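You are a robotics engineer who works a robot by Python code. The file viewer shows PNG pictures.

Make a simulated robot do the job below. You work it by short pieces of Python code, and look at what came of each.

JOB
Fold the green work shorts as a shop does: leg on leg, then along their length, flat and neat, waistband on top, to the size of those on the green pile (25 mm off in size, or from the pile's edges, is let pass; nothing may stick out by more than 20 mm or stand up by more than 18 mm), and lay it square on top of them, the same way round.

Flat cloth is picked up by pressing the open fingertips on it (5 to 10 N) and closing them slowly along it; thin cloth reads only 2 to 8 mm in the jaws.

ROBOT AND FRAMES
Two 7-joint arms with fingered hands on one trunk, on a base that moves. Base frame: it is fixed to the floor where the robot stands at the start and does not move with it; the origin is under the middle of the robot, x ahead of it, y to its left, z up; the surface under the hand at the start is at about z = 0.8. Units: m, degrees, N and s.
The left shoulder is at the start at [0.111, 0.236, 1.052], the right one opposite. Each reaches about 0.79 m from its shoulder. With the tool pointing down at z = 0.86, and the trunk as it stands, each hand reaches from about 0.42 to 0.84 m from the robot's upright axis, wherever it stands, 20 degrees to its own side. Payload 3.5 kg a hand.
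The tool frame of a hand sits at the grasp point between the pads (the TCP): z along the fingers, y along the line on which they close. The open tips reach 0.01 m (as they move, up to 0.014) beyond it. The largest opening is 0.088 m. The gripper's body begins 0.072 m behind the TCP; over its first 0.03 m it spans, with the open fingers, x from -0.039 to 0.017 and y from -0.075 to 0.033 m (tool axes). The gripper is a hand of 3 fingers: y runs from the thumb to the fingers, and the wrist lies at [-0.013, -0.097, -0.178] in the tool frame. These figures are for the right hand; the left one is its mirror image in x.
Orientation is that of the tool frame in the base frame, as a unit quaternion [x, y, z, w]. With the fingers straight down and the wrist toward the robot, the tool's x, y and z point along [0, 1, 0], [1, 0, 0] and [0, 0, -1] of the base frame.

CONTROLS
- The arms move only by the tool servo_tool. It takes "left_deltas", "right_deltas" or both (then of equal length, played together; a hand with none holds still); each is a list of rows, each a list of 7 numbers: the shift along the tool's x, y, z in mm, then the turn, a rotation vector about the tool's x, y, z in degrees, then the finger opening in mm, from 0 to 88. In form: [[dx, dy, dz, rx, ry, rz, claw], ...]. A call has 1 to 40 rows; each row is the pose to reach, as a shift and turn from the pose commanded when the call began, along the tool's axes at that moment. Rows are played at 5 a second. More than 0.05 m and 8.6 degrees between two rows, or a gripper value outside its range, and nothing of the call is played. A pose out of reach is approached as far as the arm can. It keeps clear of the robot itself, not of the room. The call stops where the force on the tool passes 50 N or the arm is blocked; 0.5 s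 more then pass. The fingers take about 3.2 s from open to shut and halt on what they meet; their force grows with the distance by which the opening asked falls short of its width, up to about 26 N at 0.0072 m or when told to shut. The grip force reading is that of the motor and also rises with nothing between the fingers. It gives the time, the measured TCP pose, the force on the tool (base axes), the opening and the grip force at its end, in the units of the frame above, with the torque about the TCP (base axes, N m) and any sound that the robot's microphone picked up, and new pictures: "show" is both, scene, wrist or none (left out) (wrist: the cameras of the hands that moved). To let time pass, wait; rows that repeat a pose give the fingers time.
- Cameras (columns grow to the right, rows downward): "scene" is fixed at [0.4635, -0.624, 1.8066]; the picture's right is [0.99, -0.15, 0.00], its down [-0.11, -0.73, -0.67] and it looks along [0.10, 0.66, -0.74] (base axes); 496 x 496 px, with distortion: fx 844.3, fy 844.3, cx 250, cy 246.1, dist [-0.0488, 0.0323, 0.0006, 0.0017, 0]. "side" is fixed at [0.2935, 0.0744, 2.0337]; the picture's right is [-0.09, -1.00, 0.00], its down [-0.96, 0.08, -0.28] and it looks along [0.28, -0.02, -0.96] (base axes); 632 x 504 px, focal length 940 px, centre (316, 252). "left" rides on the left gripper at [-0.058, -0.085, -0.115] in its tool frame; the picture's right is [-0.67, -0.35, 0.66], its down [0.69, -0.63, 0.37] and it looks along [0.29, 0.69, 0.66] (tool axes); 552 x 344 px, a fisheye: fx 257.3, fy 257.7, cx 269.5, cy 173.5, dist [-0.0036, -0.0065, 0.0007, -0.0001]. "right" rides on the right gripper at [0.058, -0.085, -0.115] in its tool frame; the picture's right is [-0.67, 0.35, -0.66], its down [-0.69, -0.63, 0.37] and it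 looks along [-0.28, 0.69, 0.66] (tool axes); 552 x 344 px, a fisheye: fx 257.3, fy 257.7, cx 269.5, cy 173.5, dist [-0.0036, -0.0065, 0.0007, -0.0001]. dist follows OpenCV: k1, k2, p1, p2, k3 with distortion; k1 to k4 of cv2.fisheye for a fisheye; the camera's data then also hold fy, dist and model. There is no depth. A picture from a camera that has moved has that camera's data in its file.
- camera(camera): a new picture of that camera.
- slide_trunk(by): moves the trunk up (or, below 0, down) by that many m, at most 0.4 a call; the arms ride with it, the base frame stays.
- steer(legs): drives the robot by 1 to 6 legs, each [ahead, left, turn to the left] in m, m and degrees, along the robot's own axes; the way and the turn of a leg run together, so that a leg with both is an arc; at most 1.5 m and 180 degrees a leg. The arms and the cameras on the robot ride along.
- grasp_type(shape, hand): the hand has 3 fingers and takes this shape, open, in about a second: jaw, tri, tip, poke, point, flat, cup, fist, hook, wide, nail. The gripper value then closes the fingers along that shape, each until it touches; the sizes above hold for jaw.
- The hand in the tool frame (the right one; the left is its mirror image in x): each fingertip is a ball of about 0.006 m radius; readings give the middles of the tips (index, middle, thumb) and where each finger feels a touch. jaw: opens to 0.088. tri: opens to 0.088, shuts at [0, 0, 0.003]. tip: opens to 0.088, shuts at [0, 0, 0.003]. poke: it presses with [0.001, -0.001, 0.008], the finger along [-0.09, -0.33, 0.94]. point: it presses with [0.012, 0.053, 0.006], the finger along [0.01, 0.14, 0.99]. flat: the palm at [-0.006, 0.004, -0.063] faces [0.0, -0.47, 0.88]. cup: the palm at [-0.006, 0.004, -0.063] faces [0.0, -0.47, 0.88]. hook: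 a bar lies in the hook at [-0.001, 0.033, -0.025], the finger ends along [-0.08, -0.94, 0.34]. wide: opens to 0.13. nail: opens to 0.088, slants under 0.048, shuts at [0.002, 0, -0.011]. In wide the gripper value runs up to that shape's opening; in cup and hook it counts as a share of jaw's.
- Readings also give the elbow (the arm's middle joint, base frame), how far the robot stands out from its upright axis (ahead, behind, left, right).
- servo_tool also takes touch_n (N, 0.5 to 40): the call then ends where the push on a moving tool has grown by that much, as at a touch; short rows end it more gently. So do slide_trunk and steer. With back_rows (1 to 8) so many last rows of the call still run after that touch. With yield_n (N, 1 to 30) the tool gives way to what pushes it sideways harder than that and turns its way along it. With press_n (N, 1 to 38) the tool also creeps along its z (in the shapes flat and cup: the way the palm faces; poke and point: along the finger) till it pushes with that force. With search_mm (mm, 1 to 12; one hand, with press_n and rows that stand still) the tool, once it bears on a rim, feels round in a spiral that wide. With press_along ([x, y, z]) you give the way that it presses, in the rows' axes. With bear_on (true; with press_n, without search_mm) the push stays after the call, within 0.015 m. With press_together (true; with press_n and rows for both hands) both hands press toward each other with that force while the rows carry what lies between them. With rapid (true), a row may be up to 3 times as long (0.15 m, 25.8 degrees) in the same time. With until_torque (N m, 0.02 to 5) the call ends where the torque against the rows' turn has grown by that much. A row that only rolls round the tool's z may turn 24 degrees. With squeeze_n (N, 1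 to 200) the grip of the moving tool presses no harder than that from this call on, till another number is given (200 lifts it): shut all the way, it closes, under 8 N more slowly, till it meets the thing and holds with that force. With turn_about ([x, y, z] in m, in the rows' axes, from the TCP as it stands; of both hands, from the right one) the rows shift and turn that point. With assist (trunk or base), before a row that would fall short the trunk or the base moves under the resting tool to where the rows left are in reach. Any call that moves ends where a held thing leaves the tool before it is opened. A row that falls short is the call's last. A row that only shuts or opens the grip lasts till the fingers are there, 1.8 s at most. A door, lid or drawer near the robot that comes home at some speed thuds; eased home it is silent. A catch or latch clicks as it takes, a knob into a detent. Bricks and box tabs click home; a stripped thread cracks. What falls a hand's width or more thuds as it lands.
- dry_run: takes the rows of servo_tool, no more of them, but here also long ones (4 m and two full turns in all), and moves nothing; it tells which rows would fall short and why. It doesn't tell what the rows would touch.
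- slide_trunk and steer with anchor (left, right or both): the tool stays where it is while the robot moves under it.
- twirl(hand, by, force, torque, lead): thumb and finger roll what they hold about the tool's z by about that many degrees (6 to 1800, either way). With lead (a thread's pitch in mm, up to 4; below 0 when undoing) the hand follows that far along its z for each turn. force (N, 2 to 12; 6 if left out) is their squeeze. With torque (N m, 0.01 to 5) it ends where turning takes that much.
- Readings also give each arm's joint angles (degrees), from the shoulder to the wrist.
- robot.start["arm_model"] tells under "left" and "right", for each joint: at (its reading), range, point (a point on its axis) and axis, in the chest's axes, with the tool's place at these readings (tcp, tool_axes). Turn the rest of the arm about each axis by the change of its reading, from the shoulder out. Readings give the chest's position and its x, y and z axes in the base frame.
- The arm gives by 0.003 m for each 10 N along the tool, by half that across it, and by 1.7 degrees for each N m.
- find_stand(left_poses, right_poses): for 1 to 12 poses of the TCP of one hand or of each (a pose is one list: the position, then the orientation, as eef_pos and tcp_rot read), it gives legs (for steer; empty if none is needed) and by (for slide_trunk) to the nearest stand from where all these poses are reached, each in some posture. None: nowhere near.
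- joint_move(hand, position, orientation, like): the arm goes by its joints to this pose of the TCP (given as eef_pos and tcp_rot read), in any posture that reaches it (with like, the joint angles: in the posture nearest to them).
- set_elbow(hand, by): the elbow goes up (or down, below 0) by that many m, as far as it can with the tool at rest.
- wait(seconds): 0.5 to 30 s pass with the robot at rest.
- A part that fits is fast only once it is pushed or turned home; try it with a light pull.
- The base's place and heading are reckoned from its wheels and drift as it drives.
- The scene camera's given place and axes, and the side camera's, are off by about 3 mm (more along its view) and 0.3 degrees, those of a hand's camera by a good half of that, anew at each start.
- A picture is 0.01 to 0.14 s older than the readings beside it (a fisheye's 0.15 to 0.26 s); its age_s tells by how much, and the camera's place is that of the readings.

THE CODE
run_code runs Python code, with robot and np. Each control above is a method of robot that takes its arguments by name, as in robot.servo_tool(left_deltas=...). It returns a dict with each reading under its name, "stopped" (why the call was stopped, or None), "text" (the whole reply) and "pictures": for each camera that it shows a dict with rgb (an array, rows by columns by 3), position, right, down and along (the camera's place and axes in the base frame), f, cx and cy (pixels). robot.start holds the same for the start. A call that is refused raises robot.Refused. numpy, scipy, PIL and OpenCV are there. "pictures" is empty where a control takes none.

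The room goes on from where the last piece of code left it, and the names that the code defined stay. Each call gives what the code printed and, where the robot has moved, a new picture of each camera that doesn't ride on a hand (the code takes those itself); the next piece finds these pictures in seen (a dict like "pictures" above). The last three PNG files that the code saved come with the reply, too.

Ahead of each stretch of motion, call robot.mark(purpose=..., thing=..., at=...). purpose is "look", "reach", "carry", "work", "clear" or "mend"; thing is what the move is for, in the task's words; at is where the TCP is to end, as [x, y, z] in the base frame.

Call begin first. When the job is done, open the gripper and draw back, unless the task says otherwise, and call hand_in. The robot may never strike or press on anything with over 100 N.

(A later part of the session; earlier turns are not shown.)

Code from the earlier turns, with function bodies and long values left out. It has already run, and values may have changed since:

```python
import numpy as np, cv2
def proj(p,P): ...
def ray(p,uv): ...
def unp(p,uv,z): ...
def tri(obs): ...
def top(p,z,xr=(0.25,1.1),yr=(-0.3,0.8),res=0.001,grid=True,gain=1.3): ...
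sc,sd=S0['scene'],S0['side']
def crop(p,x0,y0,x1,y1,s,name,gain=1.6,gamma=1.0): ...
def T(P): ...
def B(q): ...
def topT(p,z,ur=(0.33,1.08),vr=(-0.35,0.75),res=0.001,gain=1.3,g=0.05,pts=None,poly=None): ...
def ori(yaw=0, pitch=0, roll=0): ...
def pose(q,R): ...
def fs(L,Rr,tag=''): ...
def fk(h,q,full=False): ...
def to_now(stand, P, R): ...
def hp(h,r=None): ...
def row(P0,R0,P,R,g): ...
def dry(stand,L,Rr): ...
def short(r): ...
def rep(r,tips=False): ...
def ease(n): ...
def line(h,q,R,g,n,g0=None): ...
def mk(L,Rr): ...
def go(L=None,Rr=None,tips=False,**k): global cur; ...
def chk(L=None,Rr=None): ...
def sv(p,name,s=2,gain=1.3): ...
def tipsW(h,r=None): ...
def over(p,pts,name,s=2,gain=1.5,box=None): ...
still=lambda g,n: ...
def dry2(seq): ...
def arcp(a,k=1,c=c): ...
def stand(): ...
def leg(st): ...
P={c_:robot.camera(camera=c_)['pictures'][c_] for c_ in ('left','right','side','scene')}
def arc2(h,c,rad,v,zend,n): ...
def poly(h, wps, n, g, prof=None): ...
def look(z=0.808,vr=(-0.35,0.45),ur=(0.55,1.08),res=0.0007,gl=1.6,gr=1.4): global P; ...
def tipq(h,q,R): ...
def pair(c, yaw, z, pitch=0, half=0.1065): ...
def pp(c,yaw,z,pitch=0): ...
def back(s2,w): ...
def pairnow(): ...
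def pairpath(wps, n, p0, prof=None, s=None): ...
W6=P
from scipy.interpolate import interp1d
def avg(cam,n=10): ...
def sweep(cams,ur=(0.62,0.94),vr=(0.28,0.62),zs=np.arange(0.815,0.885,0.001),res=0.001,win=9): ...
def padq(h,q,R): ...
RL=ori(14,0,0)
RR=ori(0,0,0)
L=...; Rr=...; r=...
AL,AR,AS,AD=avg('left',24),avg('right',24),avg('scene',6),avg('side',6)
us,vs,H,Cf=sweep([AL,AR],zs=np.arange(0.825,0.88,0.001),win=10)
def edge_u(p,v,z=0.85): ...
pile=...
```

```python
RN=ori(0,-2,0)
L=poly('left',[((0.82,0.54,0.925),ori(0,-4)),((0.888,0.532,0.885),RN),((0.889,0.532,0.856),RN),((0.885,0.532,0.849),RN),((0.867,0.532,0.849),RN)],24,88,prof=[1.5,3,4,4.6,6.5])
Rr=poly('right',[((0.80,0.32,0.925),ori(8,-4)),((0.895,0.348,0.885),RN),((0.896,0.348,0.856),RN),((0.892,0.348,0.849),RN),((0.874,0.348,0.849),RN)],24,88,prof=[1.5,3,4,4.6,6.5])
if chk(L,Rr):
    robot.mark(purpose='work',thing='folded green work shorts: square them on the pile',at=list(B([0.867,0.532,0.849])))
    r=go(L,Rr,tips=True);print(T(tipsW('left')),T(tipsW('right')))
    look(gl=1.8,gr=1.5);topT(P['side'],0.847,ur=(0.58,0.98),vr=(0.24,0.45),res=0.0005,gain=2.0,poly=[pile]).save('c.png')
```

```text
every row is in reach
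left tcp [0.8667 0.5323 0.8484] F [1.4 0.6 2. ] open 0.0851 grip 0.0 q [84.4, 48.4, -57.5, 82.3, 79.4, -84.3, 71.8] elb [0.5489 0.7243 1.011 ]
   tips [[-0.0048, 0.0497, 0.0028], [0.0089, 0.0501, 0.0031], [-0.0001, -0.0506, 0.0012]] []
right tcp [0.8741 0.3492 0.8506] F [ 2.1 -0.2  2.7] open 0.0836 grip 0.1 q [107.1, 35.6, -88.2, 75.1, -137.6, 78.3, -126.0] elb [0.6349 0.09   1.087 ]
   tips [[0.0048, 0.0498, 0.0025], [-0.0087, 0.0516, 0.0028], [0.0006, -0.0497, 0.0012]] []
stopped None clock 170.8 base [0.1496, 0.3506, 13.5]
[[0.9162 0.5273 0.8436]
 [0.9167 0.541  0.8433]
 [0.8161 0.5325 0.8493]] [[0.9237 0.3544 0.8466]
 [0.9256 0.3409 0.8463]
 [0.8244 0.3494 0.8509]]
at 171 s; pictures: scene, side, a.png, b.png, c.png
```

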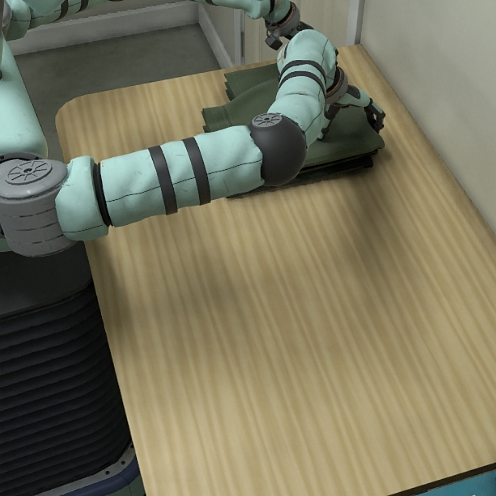

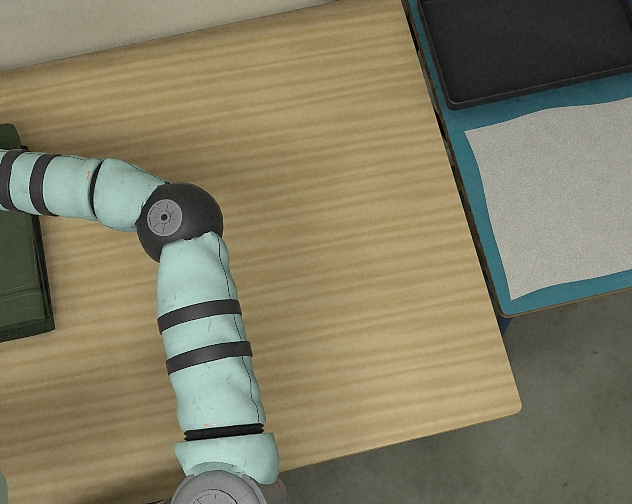

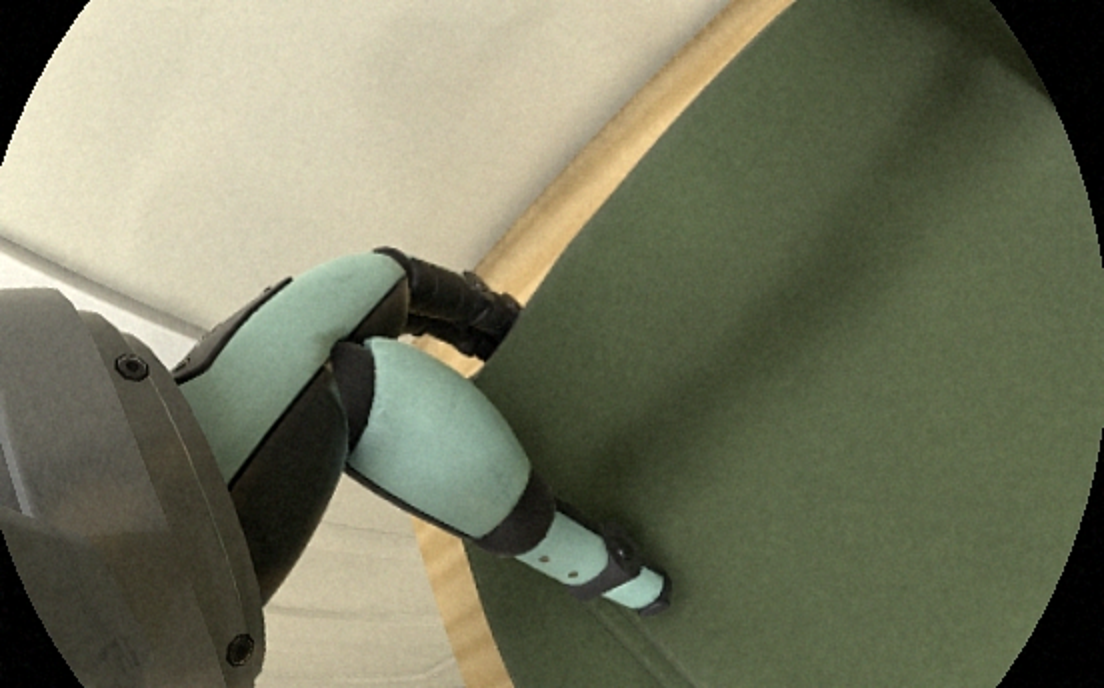

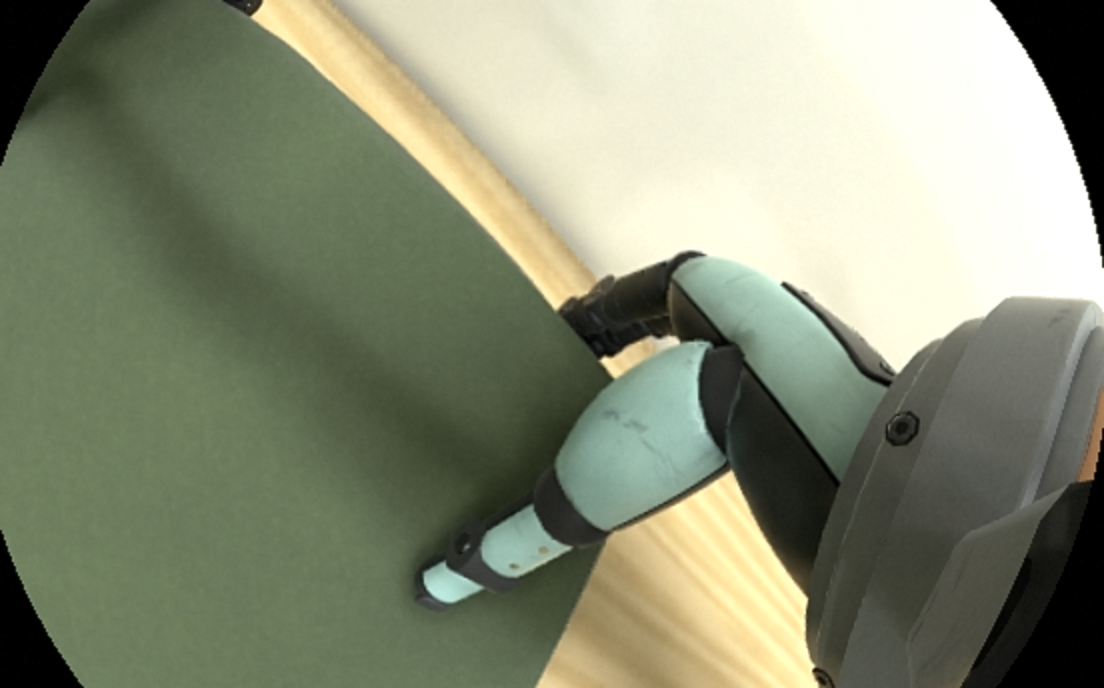

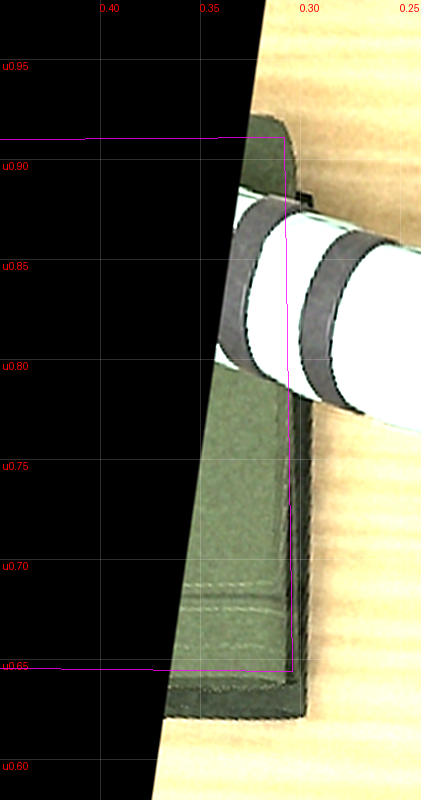

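```python
r=go(line('left',(0.862,0.532,0.8484),RN,88,3,88),line('right',(0.8685,0.349,0.8502),RN,88,3,88))
L=poly('left',[((0.884,0.532,0.853),RN),((0.887,0.533,0.885),RN),((0.82,0.555,0.945),ori(0,-4)),((0.68,0.57,0.97),ori(0,-10))],20,88,prof=[1.3,2.3,3.6,5.2])
Rr=poly('right',[((0.891,0.349,0.855),RN),((0.894,0.347,0.885),RN),((0.81,0.31,0.94),ori(8,-4)),((0.64,0.22,0.945),ori(28,-5))],20,88,prof=[1.3,2.3,3.6,5.2])
if chk(L,Rr):
    robot.mark(purpose='clear',thing='folded green work shorts: draw back from the pile',at=list(B([0.68,0.57,0.97])))
    r=go(L,Rr)
AL,AR,AS,AD=avg('left',20),avg('right',20),avg('scene',4),avg('side',4)
us,vs,H,Cf=sweep([AL,AR],zs=np.arange(0.825,0.88,0.001),win=10)
print('      '+' '.join('%5.2f'%v for v in vs[10::20]))
for i in range(10,len(us),20): print('%.2f '%us[i],' '.join(('%5.0f'%(H[i,j]*1000) if Cf[i,j]>0.2 else '    .') for j in range(10,len(vs),20)))
for v in (0.33,0.38,0.44,0.50,0.55): print(v,[edge_u(p,v) for p in (AL,AR,AS)])
print('side',edge_u(AD,0.32))
topT(AL,0.847,ur=(0.58,0.98),vr=(0.24,0.66),res=0.0005,gain=2.2,poly=[pile]).save('a.png');sv(AR,'b.png',gain=1.5)
topT(AD,0.847,ur=(0.58,0.98),vr=(0.24,0.45),res=0.0005,gain=2.0,poly=[pile]).save('c.png')
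```

```text
left tcp [0.8623 0.5317 0.8492] F [2.5 0.3 4.5] open 0.0847 grip 0.0 q [83.9, 49.2, -57.5, 84.4, 78.7, -84.4, 73.6] elb [0.5464 0.7277 1.011 ]
right tcp [0.8688 0.3489 0.8494] F [ 0.9 -0.6  1.4] open 0.0801 grip 0.0 q [107.3, 35.9, -88.5, 76.6, -138.1, 79.0, -124.7] elb [0.6358 0.0889 1.088 ]
stopped None clock 174.4 base [0.1496, 0.3506, 13.5]
every row is in reach
left tcp [0.6804 0.5697 0.9699] F [0.1 0.8 0.2] open 0.0798 grip 0.0 q [93.0, 78.4, -54.1, 122.0, 115.1, -105.0, 94.5] elb [0.4569 0.8173 1.11  ]
right tcp [0.6394 0.2209 0.9462] F [-0.5 -0.1  0.6] open 0.0812 grip 0.1 q [111.4, 82.1, -77.1, 139.8, -122.6, 80.4, -137.1] elb [ 0.5242 -0.1116  1.158 ]
stopped None clock 179.2 base [0.1496, 0.3506, 13.5]
left frame noise 3.210195093296166
right frame noise 6.668593870569737
scene frame noise 1.1591692781153358
side frame noise 3.327398151691069
       0.61  0.59  0.57  0.55  0.53  0.51  0.49  0.47  0.45  0.43  0.41  0.39  0.37  0.35  0.33  0.31  0.29
0.93      .     .   845   846   849   847   847   848   849   849   850   851   850     .     .   827     .
0.91      .     .     .   849   851   852   852     .     .     .   828     .     .     .     .     .     .
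0.89      .     .   855     .     .     .   852   852     .     .     .     .     .     .     .     .     .
0.87      .     .   854   854     .     .     .     .     .     .   865     .     .     .   864     .     .
0.85      .     .   853   853     .   863   863   847   847   846   863     .     .     .     .     .     .
0.83      .     .     .   855     .   846   845   847   847   847   847   847   846     .     .     .   834
0.81      .     .   825   856   857     .   846   846   846   846     .   848   847   848     .     .   833
0.79      .     .     .   858   859     .   846   846   847   847   847   848   848   848   877     .   832
0.77      .     .     .     .   861   852   846   846   847   847   847   847   847   848   848     .   831
0.75      .     .     .     .   865   852   851   846   846   847   847   847   847   847   848     .   832
0.73      .     .     .     .   835   851   850   844   843   843   844   843   844   845   847     .   832
0.71      .     .     .     .     .   848   847   841   841   842   842   842   842   845     .     .   832
0.69      .     .     .     .     .     .   846   847   843   843   842   842   843   844   847   848   831
0.67      .     .     .     .     .     .   878   850   845   844   844   843   843   844   847   848   830
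0.65      .     .     .     .     .     .   877   855   848   845   844   844   844   846   847   829   830
0.63      .     .     .     .   825   825   825   825   865     .     .   854   854   851     .     .     .
0.33 [None, 0.9385, 0.92]
0.38 [0.9355, 0.937, 0.9205]
0.44 [0.9315, 0.931, 0.9195]
0.5 [0.9265, 0.925, 0.9145]
0.55 [0.921, 0.919, 0.913]
side 0.923
at 184 s; pictures: scene, side, a.png, b.png, c.png
```

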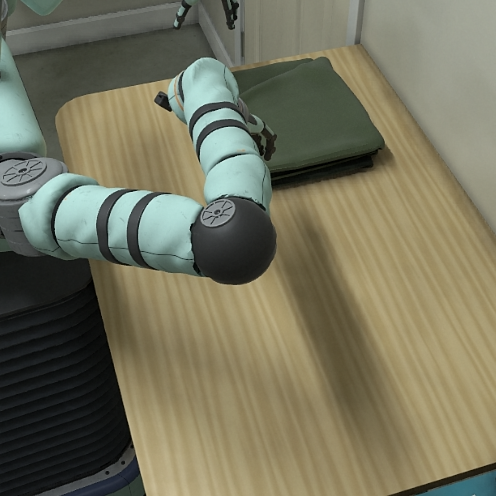

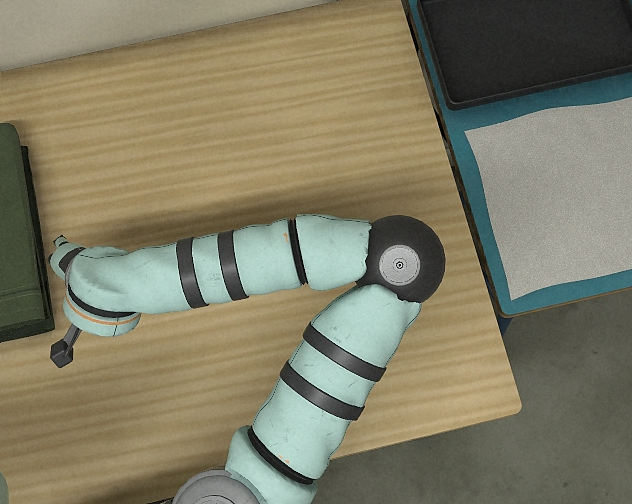

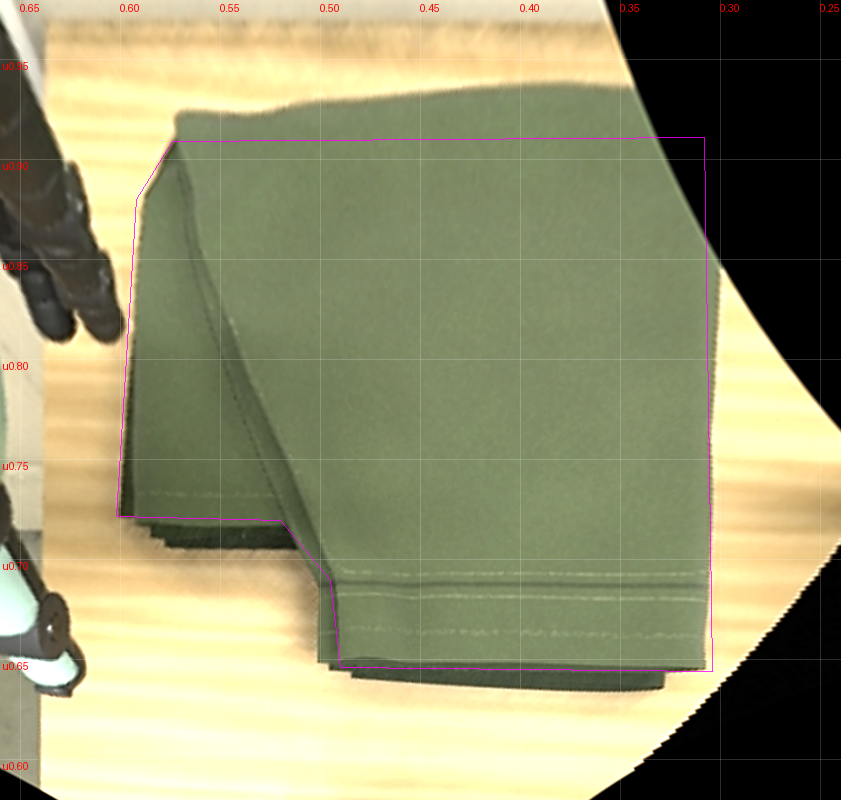

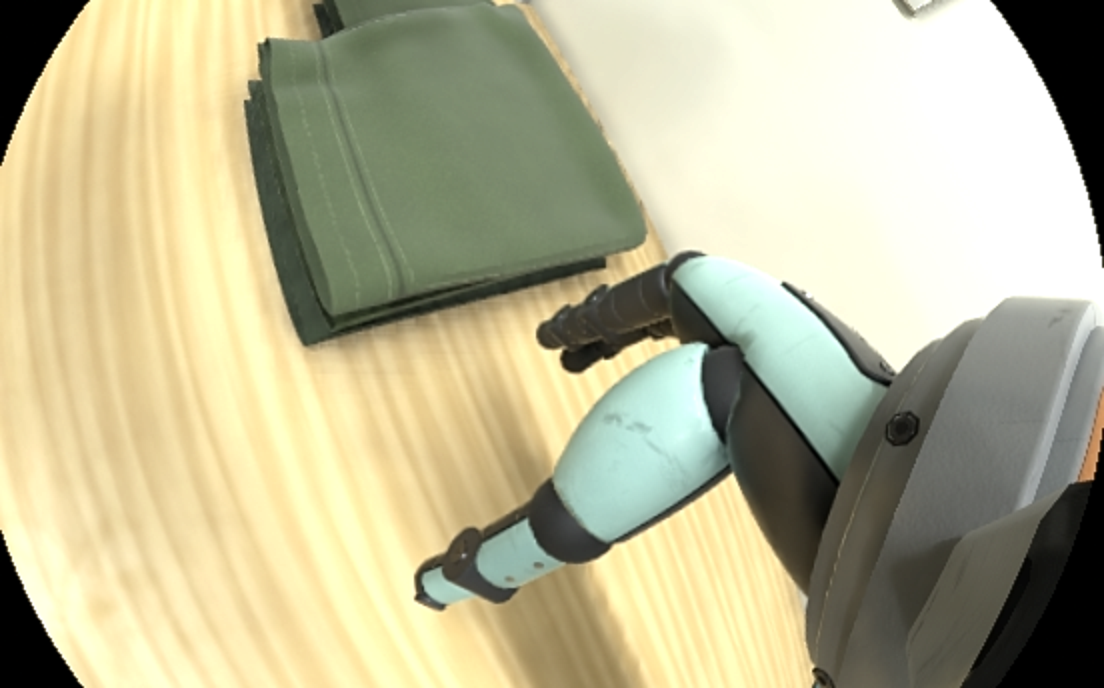

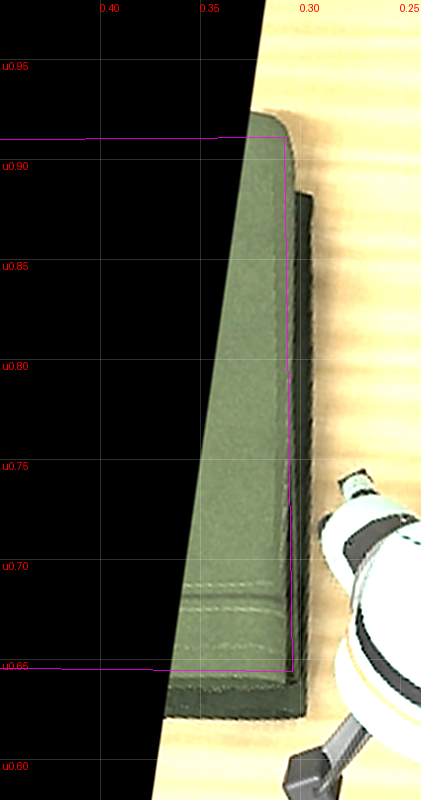

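```python
RR=ori(0,0,0)
Rr=poly('right',[((0.78,0.32,0.925),ori(12,-2)),((0.851,0.372,0.885),RR),((0.852,0.374,0.851),RR)],12,88,prof=[1,2,2.8])
if chk(None,Rr):
    robot.mark(purpose='work',thing='folded green work shorts: press the cross fold flat',at=list(B([0.852,0.374,0.847])))
    r=go(None,Rr)
    if r['stopped'] is None:
        r=robot.servo_tool(right_deltas=still(88,18),press_n=7);cur=r;rep(r)
        Rr=poly('right',[((0.851,0.373,0.885),RR),((0.78,0.31,0.94),ori(12,-3)),((0.64,0.22,0.945),ori(28,-5))],14,88)
        if chk(None,Rr):
            robot.mark(purpose='clear',thing='folded green work shorts: draw back from the pile',at=list(B([0.64,0.22,0.945])))
            r=go(None,Rr)
AL,AR,AS,AD=avg('left',16),avg('right',16),avg('scene',4),avg('side',4)
us,vs,H,Cf=sweep([AL,AR],zs=np.arange(0.825,0.88,0.001),win=10)
print('      '+' '.join('%5.2f'%v for v in vs[10::20]))
for i in range(10,len(us),20): print('%.2f '%us[i],' '.join(('%5.0f'%(H[i,j]*1000) if Cf[i,j]>0.2 else '    .') for j in range(10,len(vs),20)))
for v in (0.33,0.38,0.44,0.50,0.55): print(v,[edge_u(p,v) for p in (AL,AR,AS)])
print('side',edge_u(AD,0.32))
topT(AL,0.847,ur=(0.58,0.98),vr=(0.24,0.66),res=0.0005,gain=2.2,poly=[pile]).save('a.png');crop(AR,110,0,340,190,5,'b.png',gain=1.7)
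crop(AS,170,20,420,210,5,'c.png',gain=2.2)
```

```text
every row is in reach
left tcp [0.6797 0.5705 0.9696] F [-0.2  0.8  0.8] open 0.0798 grip 0.1 q [93.0, 78.5, -54.1, 122.2, 115.0, -105.0, 94.6] elb [0.4569 0.8173 1.11  ]
right tcp [0.852  0.3743 0.8521] F [0.8 0.6 2.1] open 0.0812 grip 0.1 q [108.1, 33.2, -88.7, 78.8, -142.3, 82.0, -120.4] elb [0.6351 0.1041 1.09  ]
stopped None clock 188.6 base [0.1496, 0.3506, 13.5]
left tcp [0.6793 0.5703 0.9699] F [-0.1  0.8  0.8] open 0.0798 grip 0.0 q [93.0, 78.4, -54.1, 122.1, 115.0, -105.0, 94.5] elb [0.4569 0.8173 1.11  ]
right tcp [0.8522 0.3747 0.8485] F [-1.2  0.3  5.9] open 0.0763 grip 0.1 q [107.7, 32.9, -88.9, 78.5, -142.8, 81.6, -119.9] elb [0.6352 0.1051 1.087 ]
stopped None clock 192.5 base [0.1496, 0.3506, 13.5]
every row is in reach
left tcp [0.6803 0.5699 0.9693] F [-0.6  0.9  1.3] open 0.0798 grip 0.1 q [93.0, 78.4, -54.1, 122.0, 115.0, -105.0, 94.5] elb [0.4569 0.8173 1.11  ]
right tcp [0.6411 0.2188 0.9428] F [-0.2 -0.9  0.6] open 0.0858 grip 0.1 q [112.1, 82.4, -79.0, 139.9, -123.0, 79.2, -136.9] elb [ 0.523  -0.1124  1.159 ]
stopped None clock 196.0 base [0.1496, 0.3506, 13.5]
left frame noise 2.4922853679279657
right frame noise 1.710781698610484
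scene frame noise 1.1573429238122335
side frame noise 3.325899081211353
       0.61  0.59  0.57  0.55  0.53  0.51  0.49  0.47  0.45  0.43  0.41  0.39  0.37  0.35  0.33  0.31  0.29
0.93      .     .   844   846   848   848   848   849   848   848   848   848   848   829     .     .     .
0.91      .     .     .   849   852   852   852     .     .     .     .     .   853   828     .     .     .
0.89      .     .   850     .     .     .   859     .     .   850     .   848   848   841     .     .     .
0.87      .     .   848   848     .     .   867   846   846     .     .     .   847   841     .     .     .
0.85      .     .   848   848     .     .   846   846   845   847   847     .   847     .     .     .     .
0.83      .     .     .   850     .   846   846     .   835   846   847   846   846     .     .     .   834
0.81      .     .     .   851   851     .   846   845     .   846   847   847   847     .     .     .   833
0.79      .     .     .   825   853     .   846   846     .   846   847   847   847   848     .     .   832
0.77      .     .     .     .   856   857     .   846   847   847   847   847   848   849   849     .   831
0.75      .     .     .     .     .   861     .   845   845   846   847   847   847   847   848     .   831
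0.73      .     .     .     .   838   864   849   843   843   844   844   843   844   846   847     .   832
0.71      .     .     .     .     .   867   847   842   841   842   842   842   842   844     .     .   831
0.69      .     .     .     .     .   846   845   848   844   843   843   843   843   844   847   848   831
0.67      .     .     .     .     .     .   872   851   848   844   843   843   843   845   848   848   830
0.65      .     .     .     .     .     .   872   856   849   845   844   844   844   847   847   829   829
0.63      .     .     .     .   825   825   825   825   865     .     .   854   853   852     .     .     .
0.33 [None, 0.9375, 0.9205]
0.38 [0.9315, 0.9305, 0.9205]
0.44 [0.9305, 0.9295, 0.92]
0.5 [0.9275, 0.928, 0.9155]
0.55 [0.922, 0.9205, 0.9135]
side 0.9235
at 200 s; pictures: scene, side, a.png, b.png, c.png
```

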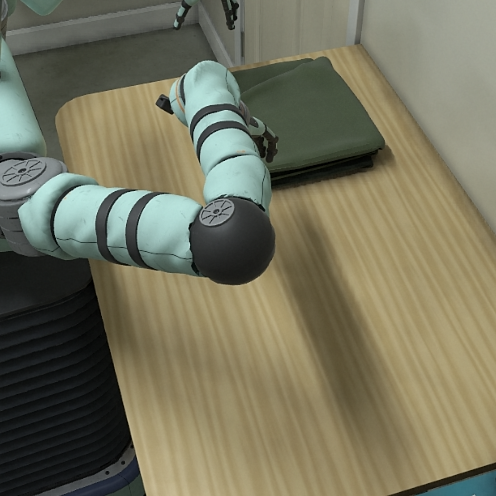

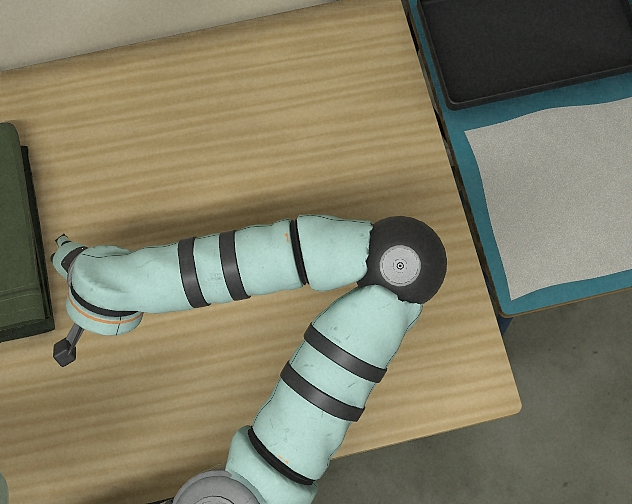

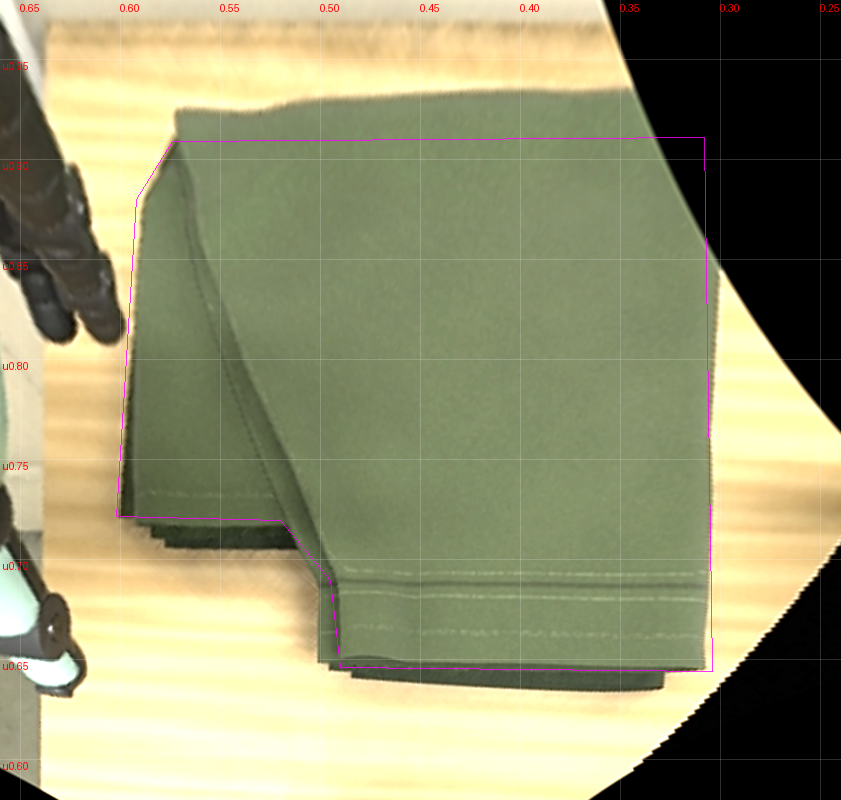

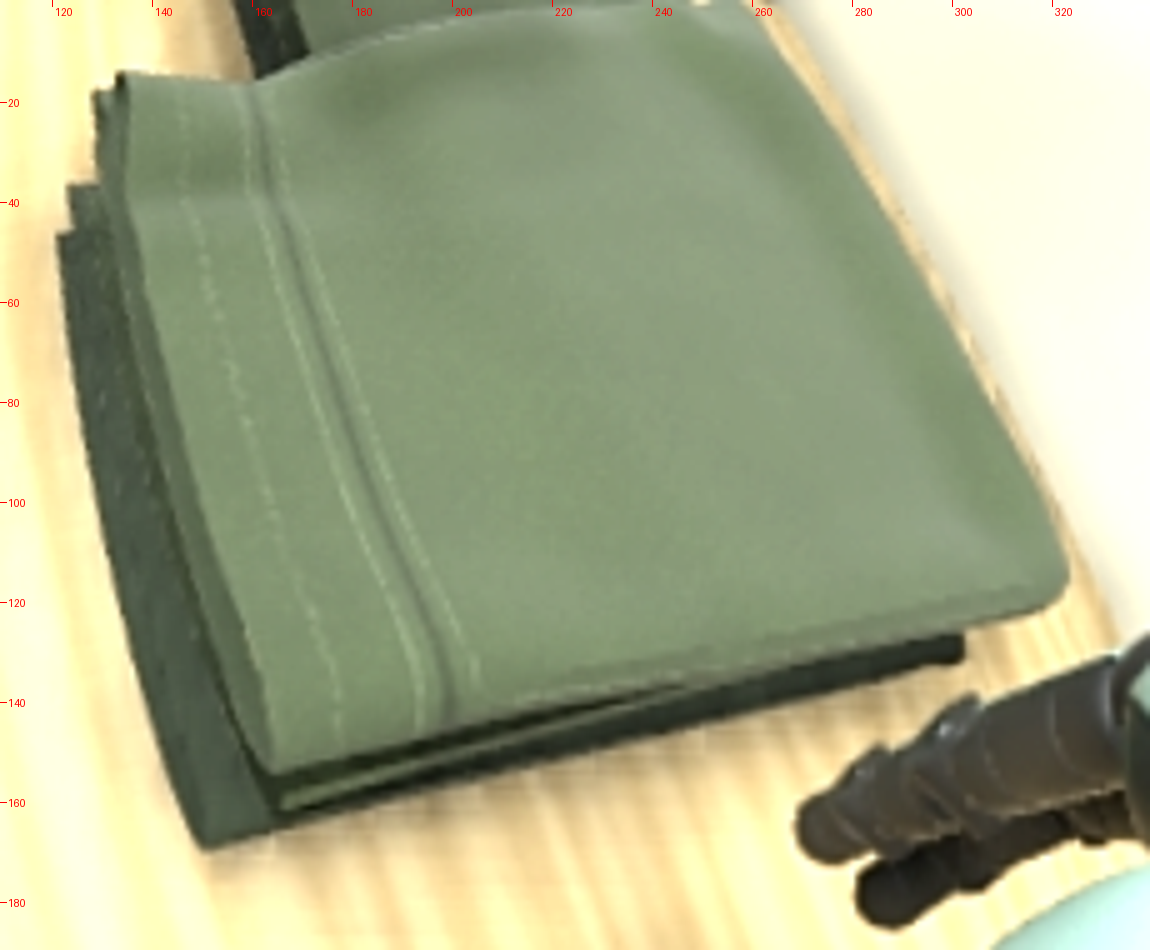

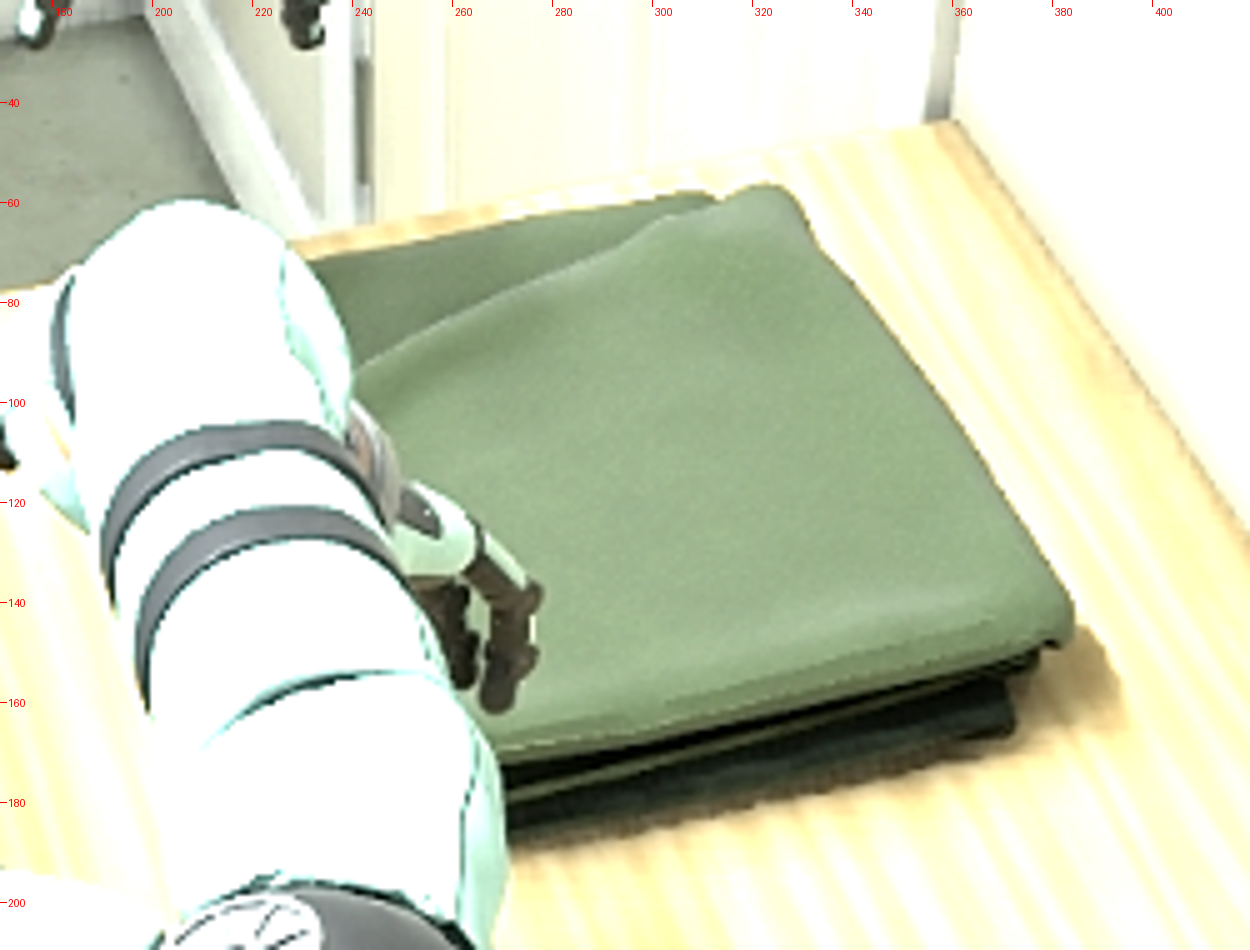

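```python
crop(AL,230,80,470,230,5,'a.png',gain=2.8)
crop(AR,115,0,275,60,7,'b.png',gain=1.8)
```

```text
at 200 s; pictures: a.png, b.png
```

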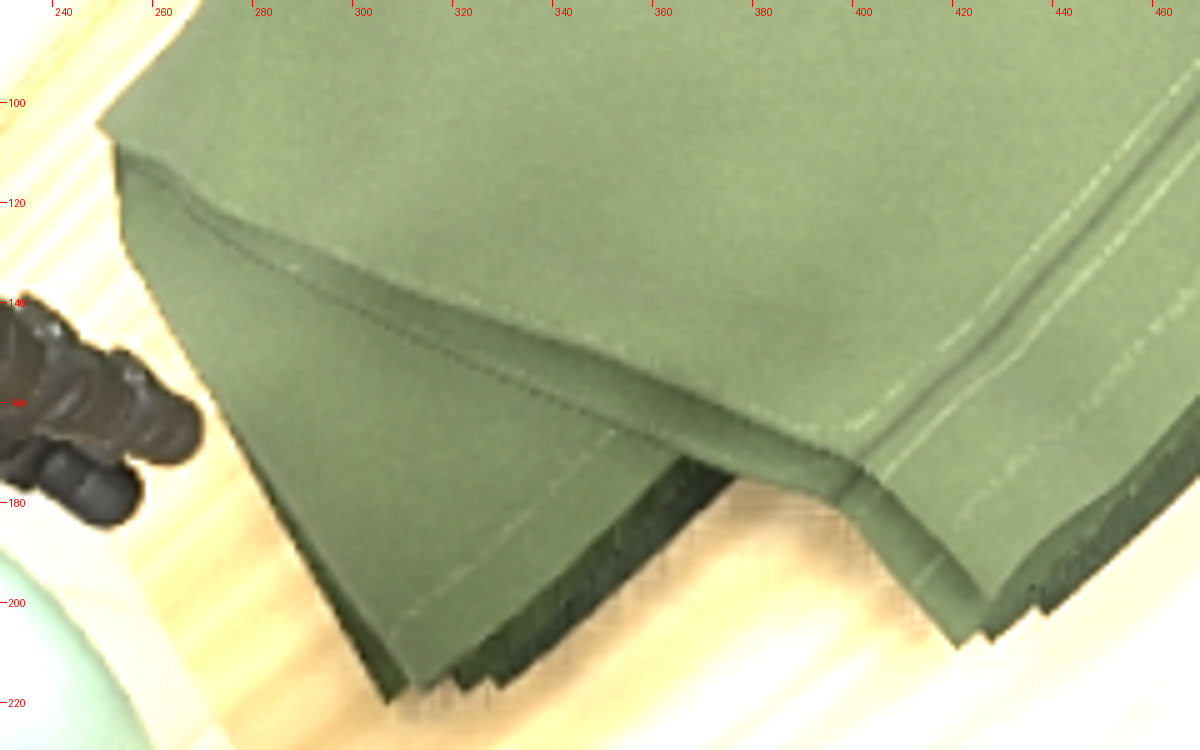

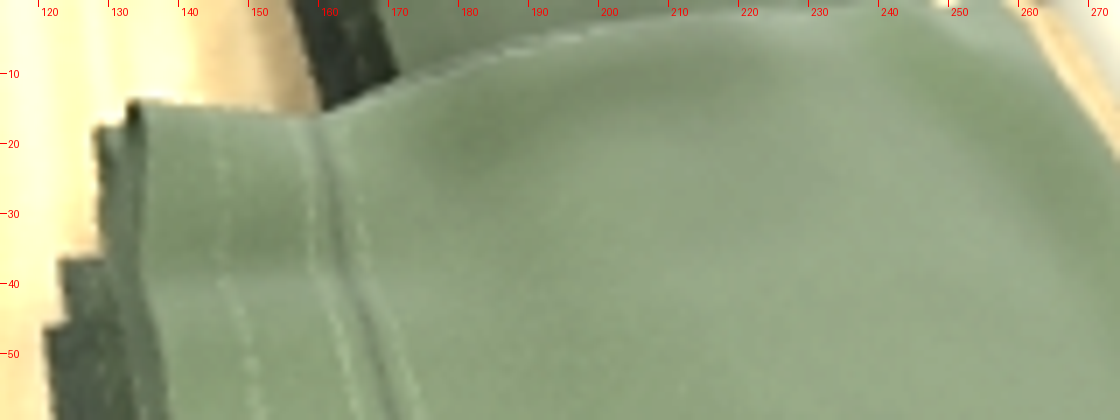

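```python
cr=np.array([(133.5,14),(146,15),(159,16),(165,14),(172,11),(182,7),(196,3.5),(210,1.8),(225,1),(238,0.5)],float)
dense=interp1d(np.arange(len(cr)),cr,axis=0)(np.linspace(0,len(cr)-1,200))
for a in [(427.5,199),(415,185),(401,172.5),(385,166.5),(365,158),(345,150),(325,142.5),(308,137),(290,130)]:
    res=[tri([(AL,a),(AR,b)]) for b in dense];i=int(np.argmin([e[1][0] for e in res]));print(a,T(res[i][0]),res[i][1])
print(T(tipsW('left')),T(tipsW('right')),cur['left_opening'],cur['right_opening'])
print('pile moved?',np.abs(AD['f32'][325:342,0:60]-sd['rgb'][325:342,0:60]).mean(),'cart',np.abs(AD['f32'][0:300,460:632]-sd['rgb'][0:300,460:632]).mean())
```

```text
(427.5, 199) [0.6526 0.49   0.8489] [0.0011, 0.0011]
(415, 185) [0.6701 0.4901 0.8473] [0.0002, 0.0002]
(401, 172.5) [0.6902 0.4916 0.8449] [0.0001, 0.0001]
(385, 166.5) [0.7065 0.4993 0.8449] [0.0001, 0.0001]
(365, 158) [0.7273 0.5084 0.8495] [0.0001, 0.0001]
(345, 150) [0.75   0.5181 0.8507] [0.0001, 0.0001]
(325, 142.5) [0.7757 0.5287 0.8496] [0.0002, 0.0002]
(308, 137) [0.8003 0.5395 0.8468] [0.0002, 0.0002]
(290, 130) [0.8305 0.551  0.8445] [0.0002, 0.0002]
[[0.7285 0.5644 0.9589]
 [0.7291 0.5789 0.9575]
 [0.6303 0.5696 0.977 ]] [[0.6819 0.2457 0.9363]
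 [0.689  0.2338 0.9358]
 [0.597  0.1953 0.9467]] 0.0798 0.0858
pile moved? 4.3234477 cart 6.7216086
at 200 s; pictures: none, as the robot has not moved
```

Request:
hand_in()

```text
Handed in.
```

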